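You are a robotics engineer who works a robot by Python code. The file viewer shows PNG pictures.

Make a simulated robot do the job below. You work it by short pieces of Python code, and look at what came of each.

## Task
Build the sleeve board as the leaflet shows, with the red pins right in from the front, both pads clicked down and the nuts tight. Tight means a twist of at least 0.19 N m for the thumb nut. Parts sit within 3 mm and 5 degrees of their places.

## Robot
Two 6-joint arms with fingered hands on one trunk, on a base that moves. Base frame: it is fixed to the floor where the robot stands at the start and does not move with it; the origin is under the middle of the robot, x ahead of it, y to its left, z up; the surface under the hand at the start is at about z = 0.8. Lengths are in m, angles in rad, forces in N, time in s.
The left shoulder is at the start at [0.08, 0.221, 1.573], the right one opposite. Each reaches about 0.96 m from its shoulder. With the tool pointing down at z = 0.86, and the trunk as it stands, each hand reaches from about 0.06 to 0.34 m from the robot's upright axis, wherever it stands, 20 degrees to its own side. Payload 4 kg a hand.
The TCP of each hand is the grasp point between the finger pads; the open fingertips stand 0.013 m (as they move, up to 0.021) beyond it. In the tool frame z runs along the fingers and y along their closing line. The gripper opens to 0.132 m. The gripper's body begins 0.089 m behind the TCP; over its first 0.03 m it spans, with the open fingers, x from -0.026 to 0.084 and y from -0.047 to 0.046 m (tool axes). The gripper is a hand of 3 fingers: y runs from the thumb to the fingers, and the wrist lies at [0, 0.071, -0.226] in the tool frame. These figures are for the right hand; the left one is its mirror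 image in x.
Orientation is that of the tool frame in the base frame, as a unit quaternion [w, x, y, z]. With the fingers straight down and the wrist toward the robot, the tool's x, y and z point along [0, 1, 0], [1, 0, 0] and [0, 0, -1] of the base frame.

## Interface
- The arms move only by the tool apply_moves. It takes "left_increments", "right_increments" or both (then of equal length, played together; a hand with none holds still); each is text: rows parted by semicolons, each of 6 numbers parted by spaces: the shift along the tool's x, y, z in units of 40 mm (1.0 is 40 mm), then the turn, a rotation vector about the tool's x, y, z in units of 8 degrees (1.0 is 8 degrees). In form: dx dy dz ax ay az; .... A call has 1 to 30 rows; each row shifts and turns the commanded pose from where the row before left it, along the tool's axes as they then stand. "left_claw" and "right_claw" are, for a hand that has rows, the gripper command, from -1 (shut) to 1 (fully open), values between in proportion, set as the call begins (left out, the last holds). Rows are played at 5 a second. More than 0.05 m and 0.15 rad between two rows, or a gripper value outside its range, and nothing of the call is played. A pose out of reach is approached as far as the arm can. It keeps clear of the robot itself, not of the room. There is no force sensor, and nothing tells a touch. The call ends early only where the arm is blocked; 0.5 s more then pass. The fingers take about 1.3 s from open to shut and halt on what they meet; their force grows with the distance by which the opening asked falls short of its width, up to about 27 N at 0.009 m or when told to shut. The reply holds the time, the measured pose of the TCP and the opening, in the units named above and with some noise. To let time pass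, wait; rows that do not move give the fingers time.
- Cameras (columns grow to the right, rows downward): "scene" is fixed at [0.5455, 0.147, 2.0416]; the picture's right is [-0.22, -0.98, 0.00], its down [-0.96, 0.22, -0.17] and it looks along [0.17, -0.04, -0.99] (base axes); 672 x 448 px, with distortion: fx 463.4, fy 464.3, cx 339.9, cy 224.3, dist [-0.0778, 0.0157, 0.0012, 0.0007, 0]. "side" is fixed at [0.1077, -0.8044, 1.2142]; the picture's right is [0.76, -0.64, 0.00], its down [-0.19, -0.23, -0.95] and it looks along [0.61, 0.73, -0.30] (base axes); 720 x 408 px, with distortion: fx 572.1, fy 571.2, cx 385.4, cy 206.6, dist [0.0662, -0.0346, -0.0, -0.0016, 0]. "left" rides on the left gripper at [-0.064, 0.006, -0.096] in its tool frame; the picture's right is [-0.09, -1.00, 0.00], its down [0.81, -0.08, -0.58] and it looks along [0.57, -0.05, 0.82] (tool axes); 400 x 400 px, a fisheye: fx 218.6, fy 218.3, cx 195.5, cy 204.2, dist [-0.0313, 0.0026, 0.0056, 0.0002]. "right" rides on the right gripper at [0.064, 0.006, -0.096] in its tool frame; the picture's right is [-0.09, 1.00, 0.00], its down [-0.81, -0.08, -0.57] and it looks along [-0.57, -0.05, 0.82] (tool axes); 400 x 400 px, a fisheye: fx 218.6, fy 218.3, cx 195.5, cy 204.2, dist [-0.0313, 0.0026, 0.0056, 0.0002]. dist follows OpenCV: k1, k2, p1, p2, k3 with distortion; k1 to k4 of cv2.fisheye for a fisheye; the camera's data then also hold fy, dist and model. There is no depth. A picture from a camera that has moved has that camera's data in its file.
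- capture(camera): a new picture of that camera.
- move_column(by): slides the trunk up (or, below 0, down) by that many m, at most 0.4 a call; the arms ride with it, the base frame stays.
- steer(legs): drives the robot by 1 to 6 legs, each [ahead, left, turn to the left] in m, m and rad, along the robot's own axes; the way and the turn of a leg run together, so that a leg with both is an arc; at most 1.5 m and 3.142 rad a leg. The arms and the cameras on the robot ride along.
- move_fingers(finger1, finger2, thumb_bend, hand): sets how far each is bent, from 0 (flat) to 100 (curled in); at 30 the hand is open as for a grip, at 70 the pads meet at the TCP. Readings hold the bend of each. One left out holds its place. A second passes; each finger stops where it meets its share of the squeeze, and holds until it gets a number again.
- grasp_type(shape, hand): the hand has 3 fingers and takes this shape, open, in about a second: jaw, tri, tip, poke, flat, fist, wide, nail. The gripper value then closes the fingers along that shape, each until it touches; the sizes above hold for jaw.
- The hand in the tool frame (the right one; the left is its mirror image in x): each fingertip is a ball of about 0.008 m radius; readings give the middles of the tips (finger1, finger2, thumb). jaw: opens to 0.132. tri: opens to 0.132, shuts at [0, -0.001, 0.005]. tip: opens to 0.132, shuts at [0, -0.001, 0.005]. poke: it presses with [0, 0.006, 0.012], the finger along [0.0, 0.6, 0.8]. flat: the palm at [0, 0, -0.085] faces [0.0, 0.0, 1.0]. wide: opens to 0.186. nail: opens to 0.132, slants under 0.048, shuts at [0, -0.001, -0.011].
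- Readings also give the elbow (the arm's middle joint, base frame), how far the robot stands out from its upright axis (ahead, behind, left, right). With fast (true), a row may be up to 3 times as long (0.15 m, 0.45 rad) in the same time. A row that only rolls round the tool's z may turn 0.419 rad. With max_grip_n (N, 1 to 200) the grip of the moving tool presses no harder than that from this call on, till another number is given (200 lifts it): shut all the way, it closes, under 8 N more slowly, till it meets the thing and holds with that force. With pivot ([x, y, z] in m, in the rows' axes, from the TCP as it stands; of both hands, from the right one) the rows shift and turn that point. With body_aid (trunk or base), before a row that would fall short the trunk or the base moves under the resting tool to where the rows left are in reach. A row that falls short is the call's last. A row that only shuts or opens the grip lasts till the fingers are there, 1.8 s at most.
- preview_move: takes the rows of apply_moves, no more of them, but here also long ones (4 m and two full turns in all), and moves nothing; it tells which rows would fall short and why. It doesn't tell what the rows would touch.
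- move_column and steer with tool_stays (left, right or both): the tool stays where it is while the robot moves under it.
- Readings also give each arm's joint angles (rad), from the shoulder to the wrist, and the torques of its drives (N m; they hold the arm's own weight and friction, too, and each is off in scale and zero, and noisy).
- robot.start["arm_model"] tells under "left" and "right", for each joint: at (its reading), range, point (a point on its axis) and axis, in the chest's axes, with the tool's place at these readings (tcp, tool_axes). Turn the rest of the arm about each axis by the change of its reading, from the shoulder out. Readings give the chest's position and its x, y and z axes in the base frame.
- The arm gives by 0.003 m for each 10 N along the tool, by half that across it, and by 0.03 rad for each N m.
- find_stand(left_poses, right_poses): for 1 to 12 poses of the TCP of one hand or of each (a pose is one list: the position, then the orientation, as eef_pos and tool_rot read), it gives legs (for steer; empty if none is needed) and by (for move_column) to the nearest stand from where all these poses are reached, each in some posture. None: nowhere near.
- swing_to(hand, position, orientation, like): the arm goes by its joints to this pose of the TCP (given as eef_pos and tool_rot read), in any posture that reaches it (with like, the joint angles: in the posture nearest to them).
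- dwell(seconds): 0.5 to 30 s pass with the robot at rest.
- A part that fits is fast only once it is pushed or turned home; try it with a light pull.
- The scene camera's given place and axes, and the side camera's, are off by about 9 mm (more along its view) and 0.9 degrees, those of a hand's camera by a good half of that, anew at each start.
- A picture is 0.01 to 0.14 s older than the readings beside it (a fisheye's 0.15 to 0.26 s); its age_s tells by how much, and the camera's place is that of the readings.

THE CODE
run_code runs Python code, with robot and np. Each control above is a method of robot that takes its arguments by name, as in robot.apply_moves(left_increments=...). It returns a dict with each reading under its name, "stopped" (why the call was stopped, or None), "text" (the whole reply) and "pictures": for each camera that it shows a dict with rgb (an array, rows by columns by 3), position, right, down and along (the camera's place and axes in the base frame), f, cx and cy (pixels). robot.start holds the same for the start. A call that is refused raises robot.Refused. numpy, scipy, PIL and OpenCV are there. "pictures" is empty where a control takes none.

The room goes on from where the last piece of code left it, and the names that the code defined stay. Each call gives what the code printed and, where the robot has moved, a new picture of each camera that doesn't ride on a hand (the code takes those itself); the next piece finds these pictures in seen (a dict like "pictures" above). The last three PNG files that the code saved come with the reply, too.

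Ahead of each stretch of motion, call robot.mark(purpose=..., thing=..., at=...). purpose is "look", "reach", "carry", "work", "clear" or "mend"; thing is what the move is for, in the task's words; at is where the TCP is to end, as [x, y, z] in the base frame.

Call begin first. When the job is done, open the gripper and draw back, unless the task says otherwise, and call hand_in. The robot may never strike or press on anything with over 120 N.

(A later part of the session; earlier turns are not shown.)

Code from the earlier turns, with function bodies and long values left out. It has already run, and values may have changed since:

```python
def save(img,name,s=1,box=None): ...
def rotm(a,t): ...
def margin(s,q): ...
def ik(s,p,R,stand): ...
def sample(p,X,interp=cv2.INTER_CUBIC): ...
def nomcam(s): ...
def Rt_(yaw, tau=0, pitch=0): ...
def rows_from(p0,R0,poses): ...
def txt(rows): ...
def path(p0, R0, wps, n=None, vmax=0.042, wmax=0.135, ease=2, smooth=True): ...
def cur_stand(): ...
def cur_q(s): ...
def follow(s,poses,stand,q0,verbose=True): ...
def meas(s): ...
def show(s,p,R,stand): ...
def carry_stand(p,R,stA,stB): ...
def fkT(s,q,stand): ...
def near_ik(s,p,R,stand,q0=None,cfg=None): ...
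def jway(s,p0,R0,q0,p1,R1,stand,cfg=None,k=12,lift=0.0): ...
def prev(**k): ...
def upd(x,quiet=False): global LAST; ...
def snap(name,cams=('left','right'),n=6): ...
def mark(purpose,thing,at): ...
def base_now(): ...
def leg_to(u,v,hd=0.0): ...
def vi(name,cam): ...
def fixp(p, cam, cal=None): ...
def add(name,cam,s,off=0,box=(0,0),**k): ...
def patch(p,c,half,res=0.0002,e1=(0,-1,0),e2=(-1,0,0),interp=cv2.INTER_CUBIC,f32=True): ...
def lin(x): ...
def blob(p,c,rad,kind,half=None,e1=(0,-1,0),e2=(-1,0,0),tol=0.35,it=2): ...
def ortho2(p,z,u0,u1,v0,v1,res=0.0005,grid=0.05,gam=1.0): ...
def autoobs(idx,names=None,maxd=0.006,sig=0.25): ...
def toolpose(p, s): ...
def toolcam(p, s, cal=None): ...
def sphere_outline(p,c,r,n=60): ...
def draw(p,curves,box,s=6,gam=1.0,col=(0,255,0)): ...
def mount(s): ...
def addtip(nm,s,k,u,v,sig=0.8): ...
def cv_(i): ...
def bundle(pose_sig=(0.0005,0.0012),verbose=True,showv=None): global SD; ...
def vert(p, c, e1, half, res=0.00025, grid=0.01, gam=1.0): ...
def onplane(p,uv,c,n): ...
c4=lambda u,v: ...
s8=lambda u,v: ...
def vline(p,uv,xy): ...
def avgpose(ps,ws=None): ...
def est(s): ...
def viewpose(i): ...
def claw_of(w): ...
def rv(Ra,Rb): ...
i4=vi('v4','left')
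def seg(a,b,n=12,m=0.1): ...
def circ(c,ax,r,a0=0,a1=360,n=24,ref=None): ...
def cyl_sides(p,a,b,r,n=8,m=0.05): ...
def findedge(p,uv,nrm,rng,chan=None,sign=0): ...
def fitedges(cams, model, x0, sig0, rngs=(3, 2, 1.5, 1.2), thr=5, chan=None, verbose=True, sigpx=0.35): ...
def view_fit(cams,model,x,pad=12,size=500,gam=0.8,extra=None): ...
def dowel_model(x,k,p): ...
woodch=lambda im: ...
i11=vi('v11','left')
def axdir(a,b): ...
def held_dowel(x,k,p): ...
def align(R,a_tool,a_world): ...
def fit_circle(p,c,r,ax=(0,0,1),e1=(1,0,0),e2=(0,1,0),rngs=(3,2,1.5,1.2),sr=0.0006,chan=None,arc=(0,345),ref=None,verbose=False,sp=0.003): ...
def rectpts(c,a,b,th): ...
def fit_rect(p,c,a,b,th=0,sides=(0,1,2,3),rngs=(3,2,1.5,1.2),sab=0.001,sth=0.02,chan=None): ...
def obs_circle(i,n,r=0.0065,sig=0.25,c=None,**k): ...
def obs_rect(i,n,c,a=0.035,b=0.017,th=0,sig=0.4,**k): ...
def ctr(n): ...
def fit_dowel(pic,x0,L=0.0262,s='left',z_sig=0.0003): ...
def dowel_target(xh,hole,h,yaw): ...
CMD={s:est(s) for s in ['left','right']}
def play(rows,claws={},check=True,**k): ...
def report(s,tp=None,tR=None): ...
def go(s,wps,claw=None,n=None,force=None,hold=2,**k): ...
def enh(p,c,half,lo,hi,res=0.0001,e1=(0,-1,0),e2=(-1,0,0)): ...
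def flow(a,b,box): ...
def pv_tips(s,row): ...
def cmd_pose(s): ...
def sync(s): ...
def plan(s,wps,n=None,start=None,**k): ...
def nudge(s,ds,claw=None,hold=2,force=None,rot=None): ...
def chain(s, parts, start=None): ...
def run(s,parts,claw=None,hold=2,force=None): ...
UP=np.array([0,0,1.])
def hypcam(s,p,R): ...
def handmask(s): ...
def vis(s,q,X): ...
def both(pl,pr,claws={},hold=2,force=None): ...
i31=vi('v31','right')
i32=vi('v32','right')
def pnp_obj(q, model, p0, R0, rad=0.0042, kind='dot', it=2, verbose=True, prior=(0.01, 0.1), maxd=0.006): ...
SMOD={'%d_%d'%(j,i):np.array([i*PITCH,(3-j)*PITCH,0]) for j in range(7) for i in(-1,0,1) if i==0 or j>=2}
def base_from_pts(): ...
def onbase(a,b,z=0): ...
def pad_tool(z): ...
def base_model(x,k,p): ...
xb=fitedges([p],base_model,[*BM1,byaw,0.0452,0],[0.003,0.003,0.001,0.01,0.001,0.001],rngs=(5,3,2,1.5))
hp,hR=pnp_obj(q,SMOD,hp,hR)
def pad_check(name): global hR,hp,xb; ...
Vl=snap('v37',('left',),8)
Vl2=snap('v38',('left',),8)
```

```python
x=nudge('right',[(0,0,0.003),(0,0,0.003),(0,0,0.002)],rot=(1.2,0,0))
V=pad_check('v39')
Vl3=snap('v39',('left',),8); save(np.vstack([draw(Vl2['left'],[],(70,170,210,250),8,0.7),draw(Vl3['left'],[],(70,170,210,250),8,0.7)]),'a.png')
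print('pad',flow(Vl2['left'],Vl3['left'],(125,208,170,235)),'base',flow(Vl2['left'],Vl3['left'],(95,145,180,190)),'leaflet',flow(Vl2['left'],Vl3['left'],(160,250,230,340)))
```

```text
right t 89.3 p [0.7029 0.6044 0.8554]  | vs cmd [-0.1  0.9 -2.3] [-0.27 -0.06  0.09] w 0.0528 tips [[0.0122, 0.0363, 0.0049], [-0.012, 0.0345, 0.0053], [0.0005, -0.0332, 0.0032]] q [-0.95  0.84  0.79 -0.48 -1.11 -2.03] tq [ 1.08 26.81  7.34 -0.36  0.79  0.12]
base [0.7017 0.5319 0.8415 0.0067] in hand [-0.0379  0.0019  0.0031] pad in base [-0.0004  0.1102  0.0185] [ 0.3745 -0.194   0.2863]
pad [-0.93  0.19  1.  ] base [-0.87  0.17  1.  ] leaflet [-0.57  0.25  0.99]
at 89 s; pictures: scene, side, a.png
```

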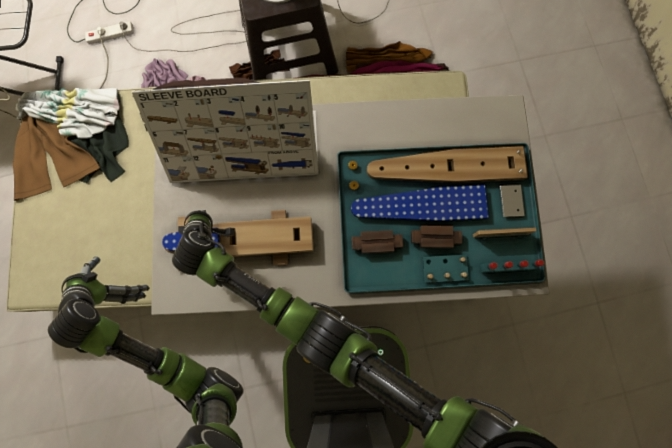

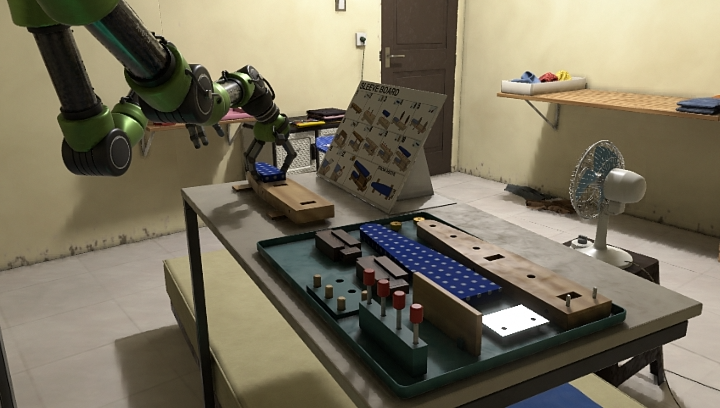

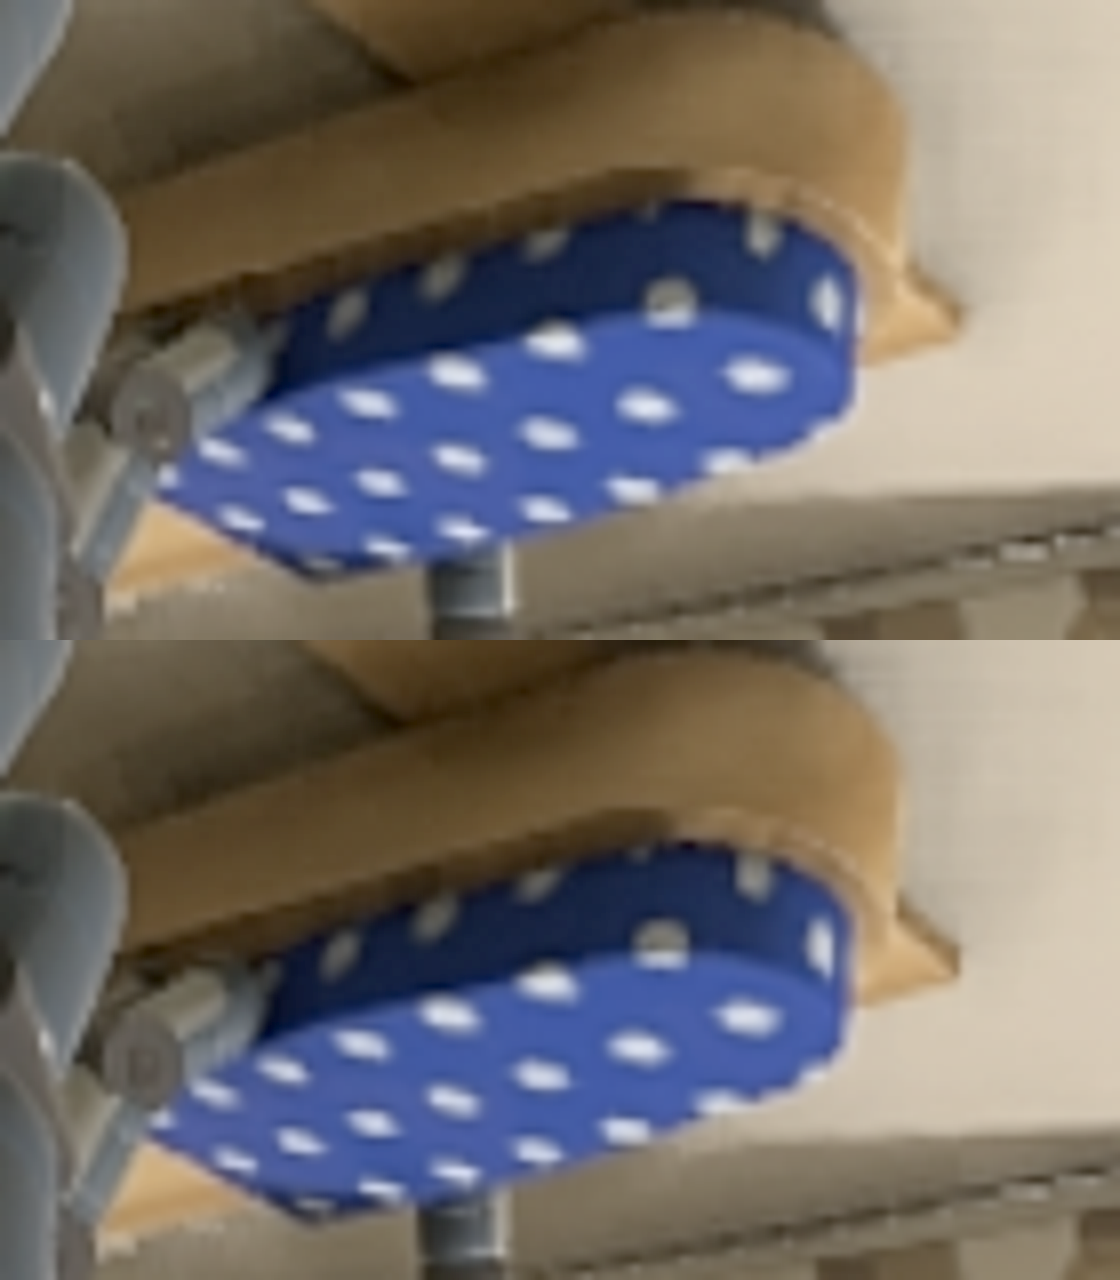

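```python
def post_top(x,k,p):
    c=x[:3]; R=rotm([0,0,1],x[3]); Lb,W,g,d,Lt,Wt=x[4:10]; f=lambda a,b,z=0:c+R@np.array([a,b,z]); cs=[]
    for sa in(-1,1):
        cs.append(seg(f(sa*W/2,-Lb/2),f(sa*W/2,Lb/2),16,0.08))
        cs.append(seg(f(sa*g/2,-Lb/2),f(sa*g/2,Lb/2),8,0.1))
        for sb in(-1,1):
            cs.append(seg(f(sa*g/2,sb*Lb/2),f(sa*W/2,sb*Lb/2),6,0.15))
            cs.append(seg(f(sa*Wt/2,sb*(Lb/2+0.004),-d),f(sa*Wt/2,sb*(Lb/2+Lt-0.007),-d),5,0.1))
    for sb in(-1,1): cs.append(seg(f(-Wt/2,sb*(Lb/2+Lt),-d-0.0006),f(Wt/2,sb*(Lb/2+Lt),-d-0.0006),8,0.15))
    return cs
camsA=[cv_(vi('v3','left')),cv_(vi('v2','left')),cv_(i31),cv_(i11),cv_(i32)]
sg=[0.002,0.002,0.003,0.01,0.002,0.002,0.001,0.002,0.002,0.002]
xA=fitedges(camsA,post_top,[0.676,0.149,0.829,0,0.085,0.056,0.011,0.005,0.025,0.034],sg,rngs=(4,3,2,1.5,1.2),thr=3)
save(np.vstack([view_fit(camsA[:3],post_top,xA,size=480,gam=0.6),view_fit(camsA[2:],post_top,xA,size=480,gam=0.6)]),'a.png')
camsB=[cv_(vi('v3','left')),cv_(vi('v2','left')),cv_(vi('v0','right')),cv_(vi('v2','right')),cv_(vi('v23','left')),cv_(i4)]
xB=fitedges(camsB,post_top,np.r_[0.675,-0.013,xA[2:]],np.r_[sg[:4],[0.0003]*6],rngs=(4,3,2,1.5,1.2),thr=3)
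save(np.vstack([view_fit(camsB[:3],post_top,xB,size=480,gam=0.6),view_fit(camsB[3:],post_top,xB,size=480,gam=0.6)]),'b.png')
```

```text
fit [ 0.675   0.1485  0.8322 -0.0047  0.0845  0.0556  0.0117  0.0058  0.0246  0.0338] sd*1e3 [0.04 0.05 0.06 0.78 0.11 0.08 0.11 0.07 0.07 0.1 ] n 435 / 540 med 0.17
fit [ 0.6745 -0.0113  0.8322 -0.0028  0.0851  0.0559  0.0115  0.0057  0.0247  0.034 ] sd*1e3 [0.04 0.04 0.08 0.82 0.09 0.09 0.12 0.09 0.07 0.1 ] n 537 / 648 med 0.18
at 89 s; pictures: a.png, b.png
```

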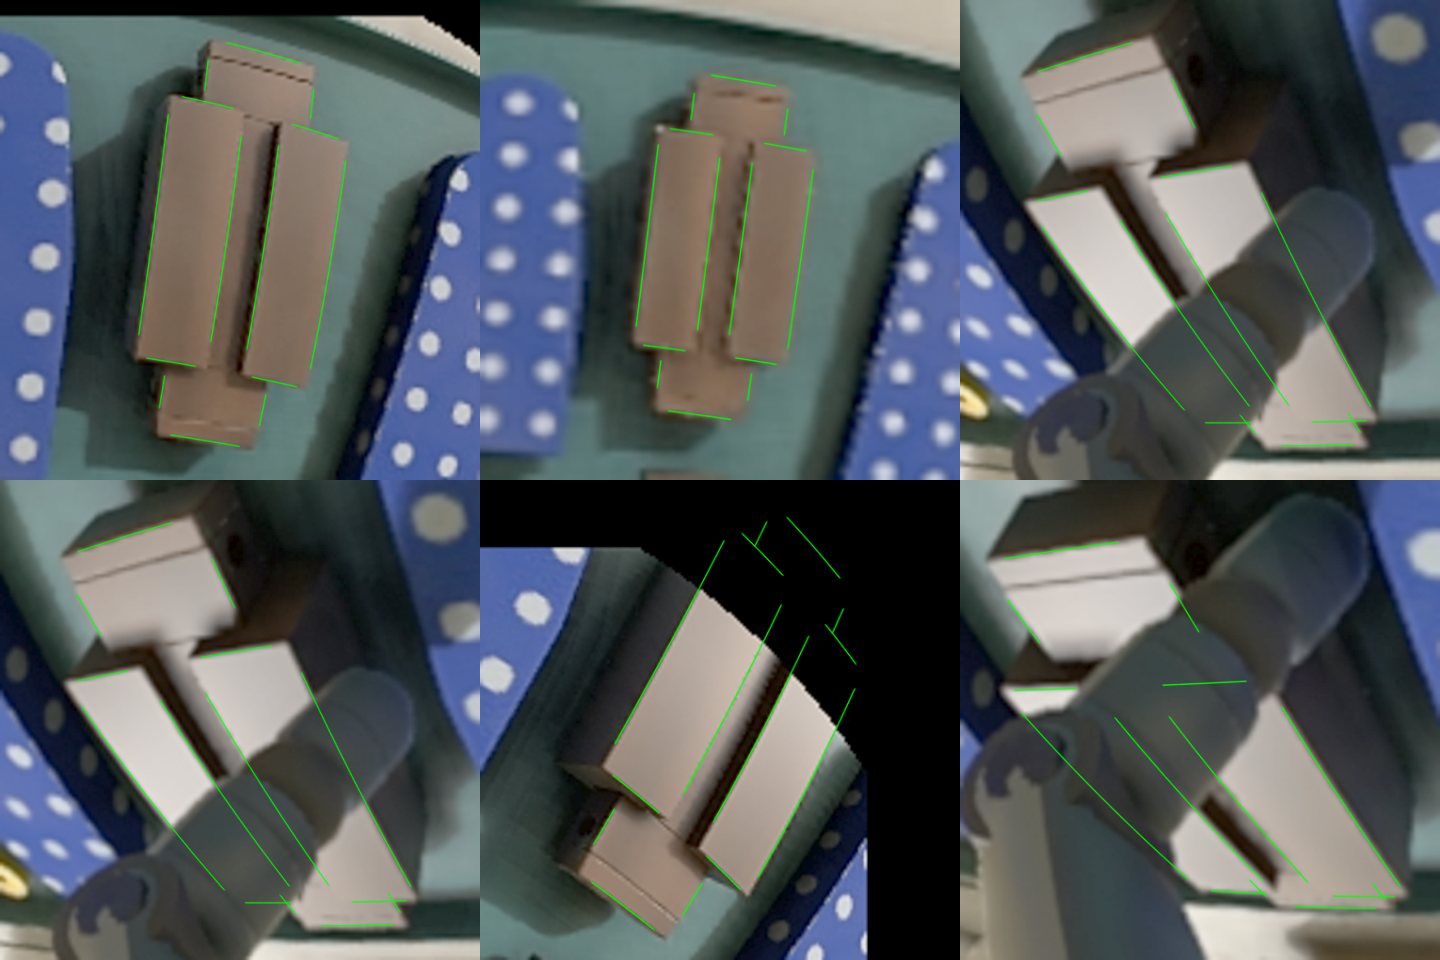

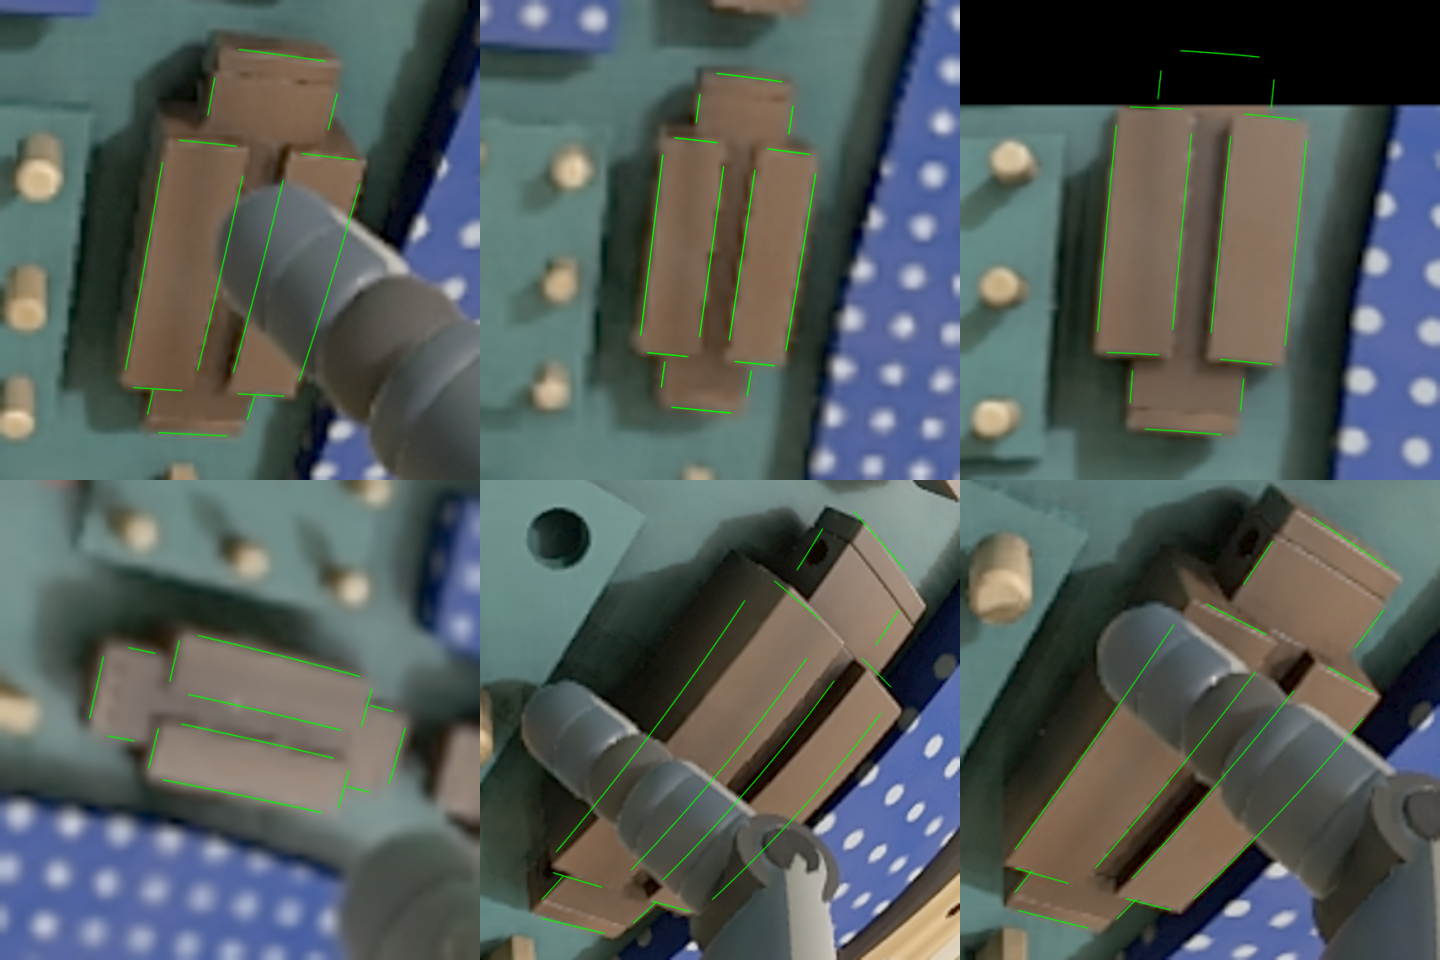

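```python
xB=fitedges([cv_(vi('v23','left')),cv_(vi('v24','left'))][:1]+[cv_(i31),cv_(i32)],post_top,np.r_[0.678,-0.0105,xA[2],-0.04,xB[4:]],np.r_[0.003,0.003,0.0003,0.05,[0.0001]*6],rngs=(8,6,4,3,2,1.5,1.2),thr=3)
save(view_fit([cv_(vi('v23','left')),cv_(i31),cv_(i32)],post_top,xB,size=480,gam=0.6),'a.png')
f=lambda a,b,z=0:xA[:3]+rotm([0,0,1],xA[3])@np.array([a,b,z])
save(np.hstack([vert(cv_(i_),f(-0.017,-0.05,-0.013),(0,-1,0),(0.028,0.022),0.0001,0.005,0.45) for i_ in (i31,i4)]),'b.png')
save(np.hstack([vert(cv_(i_),f(-0.028,-0.03,-0.013),(0,-1,0),(0.028,0.022),0.0001,0.005,0.45) for i_ in (i31,i4)]),'c.png')
def mg(s,p,R,stn,sign):
    so=ik(s,np.array(p,float),R,stn)
    if not so or so[0][5]*sign<0: return -1
    return min(margin(s,so[0]).min(),so[0][2]-0.5)
res=[]
for u in(0.13,0.184):
  for v in np.arange(0.14,0.32,0.02):
    for H in np.arange(1.2,1.46,0.03):
        stn_=[u,v,0,H]
        m=[mg('right',[0.678,0.008,0.822],Rt_(178,33),stn_,-1),mg('right',[0.702,0.532,0.93],Rt_(180.6,-57),stn_,-1),mg('left',[0.675,0.13,0.822],Rt_(180,-33),stn_,-1),mg('left',[0.704,0.361,0.93],Rt_(180.6,57),stn_,-1),mg('left',[0.704,0.361,0.90],Rt_(180.6,57),stn_,-1)]
        res.append((round(min(m),2),u,round(v,2),round(H,2),np.round(m,2)))
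res.sort(key=lambda r:-r[0])
for r in res[:8]: print(r)
```

```text
fit [ 0.6794 -0.0117  0.832  -0.0676  0.0851  0.0559  0.0115  0.0059  0.0248  0.034 ] sd*1e3 [0.11 0.05 0.1  1.05 0.09 0.08 0.09 0.06 0.06 0.08] n 134 / 324 med 0.15
(np.float64(0.03), 0.184, np.float64(0.14), np.float64(1.26), array([0.03, 0.88, 0.23, 0.11, 0.04]))
(np.float64(0.02), 0.13, np.float64(0.14), np.float64(1.26), array([0.02, 0.69, 0.23, 0.09, 0.03]))
(np.float64(0.02), 0.184, np.float64(0.18), np.float64(1.29), array([0.03, 0.95, 0.35, 0.09, 0.02]))
(np.float64(0.01), 0.13, np.float64(0.18), np.float64(1.29), array([0.01, 0.77, 0.36, 0.08, 0.01]))
(np.float64(0.0), 0.184, np.float64(0.16), np.float64(1.26), array([0.  , 0.95, 0.26, 0.14, 0.07]))
(np.float64(0.0), 0.184, np.float64(0.22), np.float64(1.32), array([0.01, 0.96, 0.43, 0.07, 0.  ]))
(np.float64(-0.01), 0.13, np.float64(0.16), np.float64(1.26), array([-0.01,  0.76,  0.26,  0.12,  0.05]))
(np.float64(-0.01), 0.13, np.float64(0.22), np.float64(1.32), array([-0.  ,  0.83,  0.5 ,  0.07, -0.01]))
at 89 s; pictures: a.png, b.png, c.png
```

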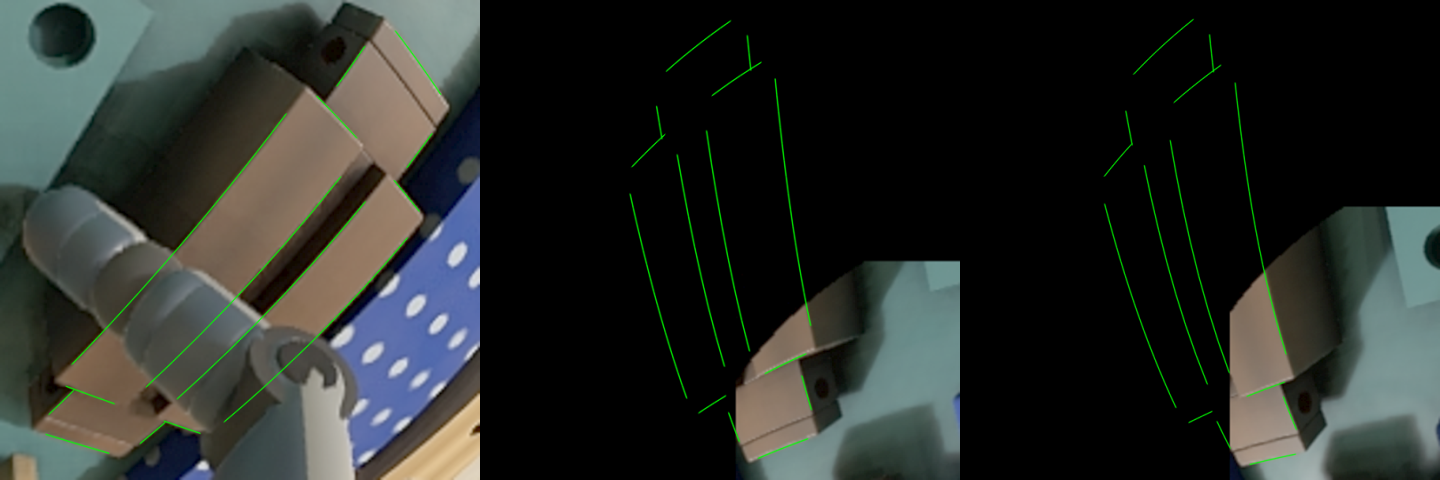

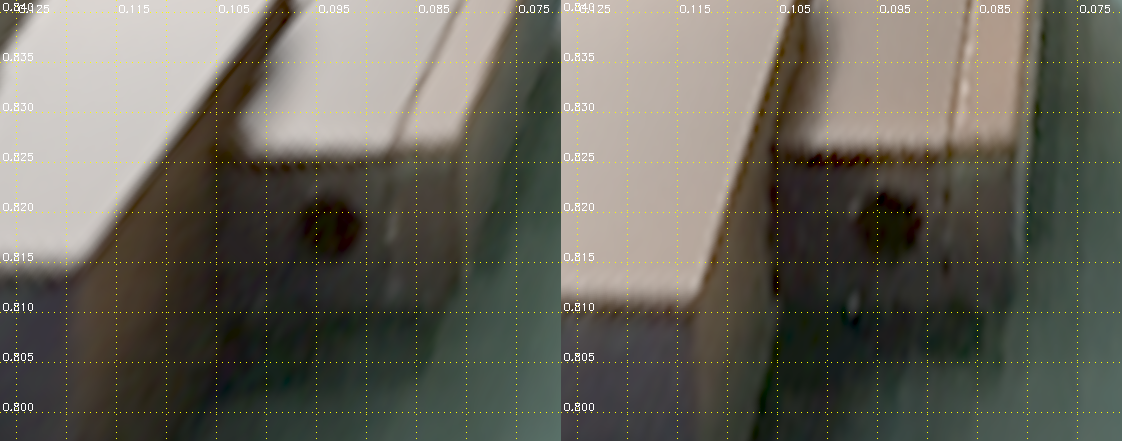

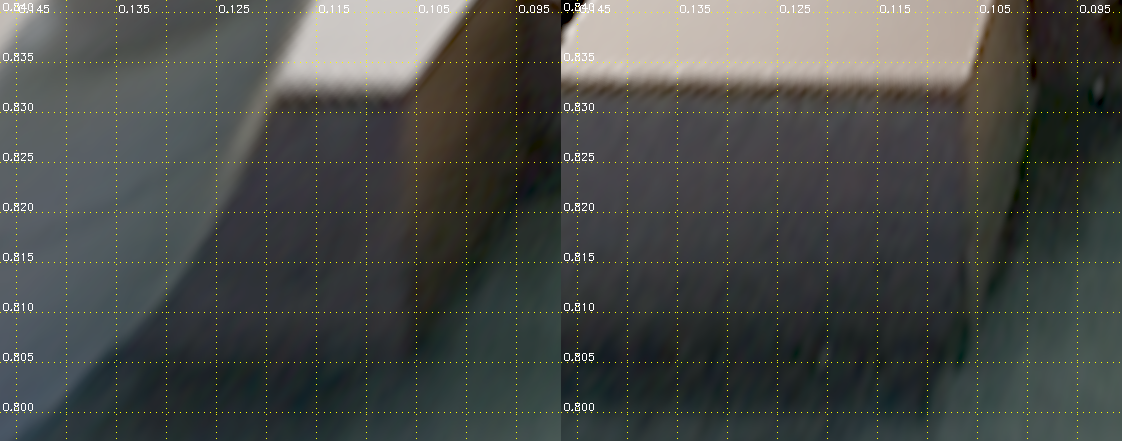

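```python
redch=lambda im:(im[...,0]-im[...,1])
def pinhead(x,k,p):
    top=x[:3]; r=x[3]; z=np.array([0,0,1.]); d=p['position']-top
    cs=cyl_sides(p,top-z*0.002,top-z*(x[4]-0.002),r,8)
    cs.append(circ(top-z*0.001,z,r,115,245,10,ref=d)); cs.append(circ(top-z*(x[4]-0.001),z,r,-65,65,10,ref=d))
    return cs
PINS=[]
for v in(-0.133,-0.173,-0.213,-0.253):
    cams=[cv_(vi('v3','right')),cv_(vi('v0','right')),cv_(vi('v2','right')),cv_(vi('v1','right'))]
    xx=fitedges(cams,pinhead,[0.591,v,0.891,0.008,0.022],[0.003,0.003,0.004,0.001,0.003],rngs=(5,3,2,1.5),chan=redch,thr=8); PINS.append(xx)
save(view_fit(cams,pinhead,xx,size=350),'a.png')
def Rpin(alpha,yaw=0):   # tool pose at insertion: camera on top, fingers to the right
    return rotm([0,0,1],np.radians(yaw))@Rt_(-90,-(90-alpha))
print(Rpin(15))
for stn_ in ([0.184,0.25,0,1.32],[0.05,0.30,0,1.32],[0.05,0.30,0,1.42],[0.0,0.35,0,1.3],[0.05,0.45,0,1.32],[0.05,0.2,0,1.32],[0.1,0.15,0,1.32]):
    print(stn_)
    for v in(0.532,0.361):
        for u in(0.57,0.645): show('right',[u,v,0.828],Rpin(15),stn_)
    show('right',[0.591,-0.133,0.88],Rt_(-150,15),stn_)
```

```text
fit [ 0.5898 -0.1362  0.8943  0.0075  0.0194] sd*1e3 [0.08 0.09 0.23 0.07 0.42] n 125 / 144 med 0.19
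fit [ 0.5896 -0.1761  0.8948  0.0074  0.0197] sd*1e3 [0.07 0.09 0.22 0.08 0.42] n 143 / 144 med 0.23
fit [ 0.5895 -0.216   0.8949  0.0075  0.0193] sd*1e3 [0.07 0.09 0.23 0.07 0.42] n 144 / 144 med 0.21
fit [ 0.5895 -0.2555  0.8948  0.0075  0.0192] sd*1e3 [0.07 0.08 0.24 0.06 0.42] n 144 / 144 med 0.17
[[ 0.2588  0.     -0.9659]
 [ 0.     -1.     -0.    ]
 [-0.9659  0.     -0.2588]]
[0.184, 0.25, 0, 1.32]
right [0.57, 0.532, 0.828] OUT
right [0.645, 0.532, 0.828] OUT
right [0.57, 0.361, 0.828] OUT
right [0.645, 0.361, 0.828] OUT
right [0.591, -0.133, 0.88] [ 0.54 -0.17  2.31  0.49 -1.57  2.12] m 0.26 B m 0.21 elb [0.24 0.04 0.94]
[0.05, 0.3, 0, 1.32]
right [0.57, 0.532, 0.828] OUT
right [0.645, 0.532, 0.828] OUT
right [0.57, 0.361, 0.828] OUT
right [0.645, 0.361, 0.828] OUT
right [0.591, -0.133, 0.88] [ 0.48  0.19  1.9   0.45 -1.5   2.15] m 0.51 B m 0.17 elb [0.22 0.03 0.96]
[0.05, 0.3, 0, 1.42]
right [0.57, 0.532, 0.828] OUT
right [0.645, 0.532, 0.828] OUT
right [0.57, 0.361, 0.828] OUT
right [0.645, 0.361, 0.828] OUT
right [0.591, -0.133, 0.88] [ 0.48  0.12  1.69  0.48 -1.25  2.02] m 0.76 B m 0.20 elb [0.2  0.04 1.05]
[0.0, 0.35, 0, 1.3]
right [0.57, 0.532, 0.828] OUT
right [0.645, 0.532, 0.828] OUT
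right [0.57, 0.361, 0.828] OUT
right [0.645, 0.361, 0.828] OUT
right [0.591, -0.133, 0.88] [ 0.52  0.38  1.69  0.48 -1.5   2.1 ] m 0.51 B m 0.20 elb [0.23 0.04 0.97]
[0.05, 0.45, 0, 1.32]
right [0.57, 0.532, 0.828] OUT
right [0.645, 0.532, 0.828] OUT
right [0.57, 0.361, 0.828] OUT
right [0.645, 0.361, 0.828] OUT
right [0.591, -0.133, 0.88] [ 0.74  0.41  1.58  0.59 -1.53  1.89] m 0.48 B m 0.31 elb [0.26 0.1  0.99]
[0.05, 0.2, 0, 1.32]
right [0.57, 0.532, 0.828] OUT
right [0.645, 0.532, 0.828] OUT
right [0.57, 0.361, 0.828] OUT
right [0.645, 0.361, 0.828] OUT
right [0.591, -0.133, 0.88] [ 0.25  0.1   2.01  0.32 -1.45  2.34] m 0.55 B m 0.04 elb [ 0.2  -0.04  0.95]
[0.1, 0.15, 0, 1.32]
right [0.57, 0.532, 0.828] OUT
right [0.645, 0.532, 0.828] OUT
right [0.57, 0.361, 0.828] OUT
right [0.645, 0.361, 0.828] OUT
right [0.591, -0.133, 0.88] [ 0.14 -0.05  2.19  0.25 -1.44  2.44] m 0.38 B m -0.03 elb [ 0.2  -0.07  0.94]
at 89 s; pictures: a.png
```

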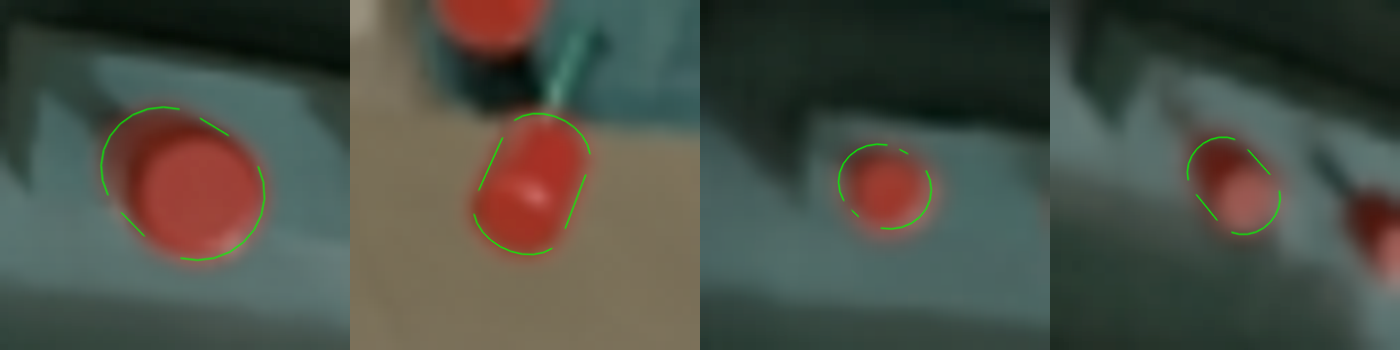

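```python
def Rpin(alpha,yaw=0): return rotm([0,0,1],np.radians(yaw))@Rt_(-90,(90-alpha))
print(Rpin(15))
for stn_ in ([0.184,0.25,0,1.32],[0.184,0.35,0,1.32],[0.05,0.30,0,1.32],[0.05,0.30,0,1.25],[0.05,0.45,0,1.32],[0.05,0.2,0,1.32],[0.1,0.15,0,1.32]):
    print(stn_)
    for v in(0.532,0.361):
        for u in(0.565,0.645): show('right',[u,v,0.828],Rpin(15),stn_)
    show('right',[0.591,-0.136,0.89],Rt_(-150,-15),stn_)
```

```text
[[ 0.2588  0.      0.9659]
 [ 0.     -1.      0.    ]
 [ 0.9659  0.     -0.2588]]
[0.184, 0.25, 0, 1.32]
right [0.565, 0.532, 0.828] [-1.37  0.18  1.29 -1.37 -0.65 -3.06] m -0.06 B m 0.50 elb [0.28 0.13 0.96]
right [0.645, 0.532, 0.828] [-1.2   0.25  1.2  -1.38 -0.48 -3.08] m -0.08 B m 0.67 elb [0.31 0.15 0.97]
right [0.565, 0.361, 0.828] [-1.24 -0.27  1.77 -1.3  -0.54  3.12] m -0.12 B m 0.63 elb [ 0.24 -0.03  0.95]
right [0.645, 0.361, 0.828] [-1.   -0.18  1.69 -1.09 -0.31  2.87] m 0.13 B m 0.81 elb [0.24 0.   0.94]
right [0.591, -0.136, 0.89] [ 0.7   0.12  2.02  0.81 -1.95  2.41] m 0.05 B m 0.05 elb [ 0.32 -0.02  0.95]
[0.184, 0.35, 0, 1.32]
right [0.565, 0.532, 0.828] [-1.31 -0.09  1.6  -1.3  -0.6   3.12] m -0.12 B m 0.56 elb [0.26 0.13 0.94]
right [0.645, 0.532, 0.828] [-1.1  -0.02  1.52 -1.2  -0.4   3.  ] m 0.00 B m 0.77 elb [0.27 0.16 0.94]
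right [0.565, 0.361, 0.828] [-1.07 -0.51  1.93 -1.39 -0.35 -3.08] m -0.08 B m 0.64 elb [ 0.19 -0.    0.97]
right [0.645, 0.361, 0.828] [-0.76 -0.38  1.85 -0.42 -0.11  2.17] m 0.72 B m 0.14 elb [0.18 0.06 0.96]
right [0.591, -0.136, 0.89] [ 0.86  0.29  1.79  0.83 -2.02  2.25] m -0.01 B m -0.01 elb [0.35 0.02 0.97]
[0.05, 0.3, 0, 1.32]
right [0.565, 0.532, 0.828] [-1.04  0.18  1.29 -1.26 -0.34  3.05] m -0.05 B m 0.83 elb [0.18 0.17 0.96]
right [0.645, 0.532, 0.828] [-0.9   0.32  1.09 -1.33 -0.19  3.11] m -0.10 B m 0.97 elb [0.22 0.2  0.98]
right [0.565, 0.361, 0.828] [-0.76 -0.19  1.7  -0.29 -0.14  2.04] m 0.87 B m 0.01 elb [0.1  0.06 0.94]
right [0.645, 0.361, 0.828] [-0.61 -0.02  1.53  0.65 -0.17  1.08] m 1.03 B m 0.37 elb [0.15 0.1  0.94]
right [0.591, -0.136, 0.89] [ 0.61  0.46  1.53  0.75 -1.79  2.36] m 0.22 B m 0.22 elb [ 0.29 -0.03  1.  ]
[0.05, 0.3, 0, 1.25]
right [0.565, 0.532, 0.828] [-1.04  0.16  1.52 -0.81 -0.45  2.57] m 0.43 B m 0.53 elb [0.17 0.16 0.89]
right [0.645, 0.532, 0.828] [-0.9   0.29  1.34 -0.61 -0.32  2.36] m 0.64 B m 0.33 elb [0.21 0.19 0.9 ]
right [0.565, 0.361, 0.828] [-0.76 -0.2   1.91 -0.12 -0.34  1.87] m 0.65 B m -0.16 elb [0.1  0.05 0.88]
right [0.645, 0.361, 0.828] [-0.61 -0.04  1.75  0.3  -0.36  1.44] m 0.82 B m 0.02 elb [0.15 0.09 0.87]
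right [0.591, -0.136, 0.89] [ 0.61  0.53  1.63  0.78 -1.91  2.48] m 0.09 B m 0.09 elb [ 0.31 -0.05  0.95]
[0.05, 0.45, 0, 1.32]
right [0.565, 0.532, 0.828] [-0.81 -0.15  1.66 -0.56 -0.17  2.31] m 0.69 B m 0.28 elb [0.11 0.22 0.94]
right [0.645, 0.532, 0.828] [-0.65  0.01  1.49  0.42 -0.15  1.31] m 1.07 B m 0.15 elb [0.16 0.25 0.95]
right [0.565, 0.361, 0.828] [-0.27 -0.39  1.85  1.32 -0.45  0.35] m 0.71 B m 0.21 elb [0.02 0.2  0.96]
right [0.645, 0.361, 0.828] [-0.2  -0.18  1.69  1.28 -0.53  0.4 ] m 0.87 B m 0.26 elb [0.09 0.22 0.94]
right [0.591, -0.136, 0.89] [ 0.8   0.75  1.03  0.75 -1.76  2.07] m 0.24 B m 0.24 elb [0.32 0.03 1.07]
[0.05, 0.2, 0, 1.32]
right [0.565, 0.532, 0.828] [-1.14  0.48  0.84 -1.64 -0.41 -2.81] m 0.20 B m 0.73 elb [0.21 0.17 1.01]
right [0.645, 0.532, 0.828] [-1.01  0.7   0.45 -2.19 -0.35 -2.26] m 0.41 B m 0.41 elb [0.27 0.21 1.06]
right [0.565, 0.361, 0.828] [-0.95  0.01  1.49 -1.03 -0.27  2.8 ] m 0.20 B m 0.75 elb [0.15 0.01 0.95]
right [0.645, 0.361, 0.828] [-0.8   0.16  1.32 -0.66 -0.13  2.41] m 0.59 B m 0.38 elb [0.19 0.05 0.96]
right [0.591, -0.136, 0.89] [ 0.43  0.33  1.73  0.7  -1.74  2.52] m 0.27 B m 0.27 elb [ 0.27 -0.09  0.98]
[0.1, 0.15, 0, 1.32]
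right [0.565, 0.532, 0.828] [-1.26  0.63  0.59 -1.77 -0.54 -2.61] m 0.39 B m 0.55 elb [0.25 0.17 1.04]
right [0.645, 0.532, 0.828] OUT
right [0.565, 0.361, 0.828] [-1.12  0.06  1.43 -1.24 -0.42  3.04] m -0.04 B m 0.74 elb [ 0.2  -0.02  0.95]
right [0.645, 0.361, 0.828] [-0.96  0.18  1.29 -1.17 -0.26  2.95] m 0.06 B m 0.89 elb [0.23 0.01 0.96]
right [0.591, -0.136, 0.89] [ 0.37  0.17  1.95  0.69 -1.76  2.6 ] m 0.25 B m 0.25 elb [ 0.27 -0.11  0.96]
at 89 s; pictures: none, as the robot has not moved
```

```python
res=[]
for u in(0.13,0.184):
  for v in np.arange(0.12,0.27,0.02):
    for H in np.arange(1.29,1.48,0.03):
        stn_=[u,v,0,H]
        m=[mg('right',[0.680,0.008,0.86],Rt_(176,33),stn_,-1),mg('right',[0.680,0.008,0.826],Rt_(176,33),stn_,-1),mg('right',[0.702,0.532,0.90],Rt_(180.6,-57),stn_,-1),mg('left',[0.675,0.13,0.826],Rt_(180,-33),stn_,-1)]
        res.append((round(min(m),2),u,round(v,2),round(H,2),np.round(m,2)))
res.sort(key=lambda r:-r[0])
for r in res[:5]: print(r)
print([r for r in res if r[1]==0.184 and abs(r[2]-0.24)<0.005])
def Rpin(alpha,roll=0,yaw=0): return rotm([0,0,1],np.radians(yaw))@rotm([1,0,0],np.radians(-roll))@Rt_(-90,(90-alpha))
print(Rpin(10,15))
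res=[]
for u in(0.02,0.06,0.10):
  for v in np.arange(0.30,0.56,0.04):
    for H in(1.22,1.27,1.32,1.38):
        stn_=[u,v,0,H]; j6=[]; m=[]
        for vv in(0.532,0.361):
            for uu in(0.555,0.645):
                so=ik('right',np.array([uu,vv,0.828]),Rpin(10,15),stn_); j6.append(so[0][4] if so else 0); m.append(mg('right',[uu,vv,0.828],Rpin(10,15),stn_,1))
        m+=[mg('right',[0.59,-0.176,0.89],Rt_(-160,-10),stn_,1),mg('right',[0.59,-0.176,0.97],Rt_(-160,-10),stn_,1),mg('left',[0.704,0.361,0.90],Rt_(180.6,57),stn_,-1)]
        res.append((round(min(min(m)*2,-max(j6)),2),u,round(v,2),H,np.round(m,2),np.round(j6,2)))
res.sort(key=lambda r:-r[0])
for r in res[:10]: print(r)
```

```text
(np.float64(0.29), 0.184, np.float64(0.14), np.float64(1.41), array([0.29, 0.36, 0.34, 0.54]))
(np.float64(0.29), 0.184, np.float64(0.16), np.float64(1.44), array([0.32, 0.4 , 0.29, 0.52]))
(np.float64(0.28), 0.184, np.float64(0.18), np.float64(1.44), array([0.28, 0.36, 0.39, 0.43]))
(np.float64(0.26), 0.184, np.float64(0.12), np.float64(1.38), array([0.26, 0.33, 0.37, 0.44]))
(np.float64(0.25), 0.184, np.float64(0.16), np.float64(1.41), array([0.25, 0.33, 0.44, 0.58]))
[(np.float64(0.1), 0.184, np.float64(0.24), np.float64(1.41), array([0.1 , 0.18, 0.74, 0.26])), (np.float64(0.04), 0.184, np.float64(0.24), np.float64(1.38), array([0.04, 0.11, 0.83, 0.41])), (np.float64(0.03), 0.184, np.float64(0.24), np.float64(1.44), array([0.17, 0.24, 0.62, 0.03])), (np.float64(-0.01), 0.184, np.float64(0.24), np.float64(1.35), array([-0.01,  0.05,  0.89,  0.49])), (np.float64(-0.07), 0.184, np.float64(0.24), np.float64(1.32), array([-0.07, -0.01,  0.9 ,  0.43])), (np.float64(-0.13), 0.184, np.float64(0.24), np.float64(1.29), array([-0.13, -0.06,  0.92,  0.38])), (-1, 0.184, np.float64(0.24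), np.float64(1.47), array([ 0.24,  0.32,  0.49, -1.  ]))]
[[ 0.1736  0.      0.9848]
 [ 0.2549 -0.9659 -0.0449]
 [ 0.9513  0.2588 -0.1677]]
(np.float64(0.44), 0.02, np.float64(0.5), 1.22, array([0.58, 0.78, 0.43, 0.63, 0.31, 0.22, 0.5 ]), array([-0.52, -0.54, -0.74, -0.79]))
(np.float64(0.38), 0.02, np.float64(0.5), 1.27, array([0.72, 0.92, 0.58, 0.77, 0.21, 0.29, 0.41]), array([-0.38, -0.4 , -0.65, -0.7 ]))
(np.float64(0.38), 0.06, np.float64(0.54), 1.22, array([0.45, 0.63, 0.36, 0.54, 0.25, 0.19, 0.62]), array([-0.49, -0.55, -0.86, -0.88]))
(np.float64(0.37), 0.02, np.float64(0.46), 1.27, array([0.79, 0.99, 0.59, 0.79, 0.36, 0.23, 0.36]), array([-0.4 , -0.37, -0.53, -0.6 ]))
(np.float64(0.37), 0.06, np.float64(0.5), 1.27, array([0.65, 0.82, 0.51, 0.68, 0.32, 0.19, 0.48]), array([-0.38, -0.39, -0.61, -0.68]))
(np.float64(0.36), 0.02, np.float64(0.42), 1.27, array([0.87, 1.  , 0.62, 0.81, 0.32, 0.19, 0.3 ]), array([-0.43, -0.36, -0.43, -0.52]))
(np.float64(0.32), 0.02, np.float64(0.38), 1.27, array([0.9 , 0.9 , 0.65, 0.85, 0.29, 0.16, 0.25]), array([-0.45, -0.35, -0.38, -0.45]))
(np.float64(0.32), 0.02, np.float64(0.46), 1.22, array([0.65, 0.84, 0.44, 0.65, 0.27, 0.16, 0.45]), array([-0.54, -0.51, -0.63, -0.7 ]))
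(np.float64(0.32), 0.1, np.float64(0.54), 1.27, array([0.54, 0.69, 0.45, 0.59, 0.29, 0.16, 0.61]), array([-0.34, -0.39, -0.79, -0.8 ]))
(np.float64(0.29), 0.02, np.float64(0.34), 1.27, array([0.77, 0.79, 0.7 , 0.9 , 0.28, 0.14, 0.19]), array([-0.47, -0.34, -0.37, -0.41]))
at 89 s; pictures: none, as the robot has not moved
```

```python
mark('clear','small pad',CMD['right'][0]+UP*0.088)
x=nudge('right',[(0,0,-0.002)],claw=claw_of(0.068),hold=1)
x=upd(robot.move_column(by=0.09)); print(cur_stand()); sync('left'); sync('right')
V=snap('v40',('right',),8); save(V['right'],'b.png',2)
def post_grasp(xp,b,tau,dz=-0.0107,da=0):
    R=Rt_(180+np.degrees(xp[3]),tau); G=xp[:3]+rotm([0,0,1],xp[3])@np.array([da,b,dz]); return G-R@np.array([0,0,0.0047]),R
gB,RgB=post_grasp(xB,0.018,33,da=-0.0005)
p0,R0=CMD['right']
partsR=[([([0.69,0.35,0.945],Rt_(179,8)),(gB+[0,0.03,0.075],RgB),(gB+UP*0.04,RgB)],dict(ease=2))]
print(follow('right',chain('right',partsR)[1],cur_stand(),cur_q('right'),False))
mark('reach','post',gB)
x=run('right',partsR,claw=claw_of(0.059),hold=0)
x=run('right',[([(gB+UP*0.028,RgB)],dict(n=2))])
V=snap('v41',('right',),8); i41=vi('v41','right'); autoobs([i41],names=lambda n:n[0]=='L',maxd=0.004)
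save(V['right'],'a.png',2.5)
```

```text
right t 91.0 p [0.7032 0.6041 0.8554]  | vs cmd [ 0.3  0.5 -0.3] [-0.19  0.06  0.01] w 0.0682 tips [[0.0122, 0.0433, 0.0051], [-0.0118, 0.043, 0.0051], [0.0, -0.0434, 0.0037]] q [-0.95  0.84  0.79 -0.48 -1.11 -2.03] tq [ 0.22 25.8   6.65  0.06  0.34 -0.1 ]
[np.float64(0.18337890491715228), np.float64(0.25400227800432423), np.float64(0.0035329251994329347), np.float64(1.409)]
sync left [-0.6 -0.  87.7] [ 0.04  0.02 -0.01]
sync right [ 0.3 -0.3 89.4] [-0.02 -0.02  0.02]
(array([-0.2742, -0.023 ,  1.7605, -0.7077, -1.2156, -2.9402]), np.float64(0.05324910886315459), np.float64(0.14836462402723427))
right t 96.9 p [0.6782 0.0087 0.8681] err mm [-2.1 -0.1  2.9] deg [-0.04  0.15 -0.16] | vs cmd [-2.1 -0.1  2.9] [-0.04  0.15 -0.16] w 0.0581 tips [[0.0117, 0.0372, 0.0048], [-0.011, 0.0371, 0.005], [0.0004, -0.0384, 0.0047]] q [-0.29 -0.03  1.78 -0.71 -1.23 -2.94] tq [-0.36 11.07  6.44 -0.36  0.45 -0.15]
right t 98.6 p [0.679  0.0104 0.854 ] err mm [-1.2  1.6  0.8] deg [ 0.03  0.13 -0.16] | vs cmd [-1.2  1.6  0.8] [ 0.03  0.13 -0.16] w 0.0581 tips [[0.0117, 0.0372, 0.0048], [-0.011, 0.0371, 0.005], [0.0004, -0.0384, 0.0047]] q [-0.29 -0.03  1.74 -0.72 -1.2  -2.91] tq [-0.56 12.06  6.03 -0.38  0.27 -0.13]
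v41 right 28;
at 99 s; pictures: scene, side, b.png, a.png
```

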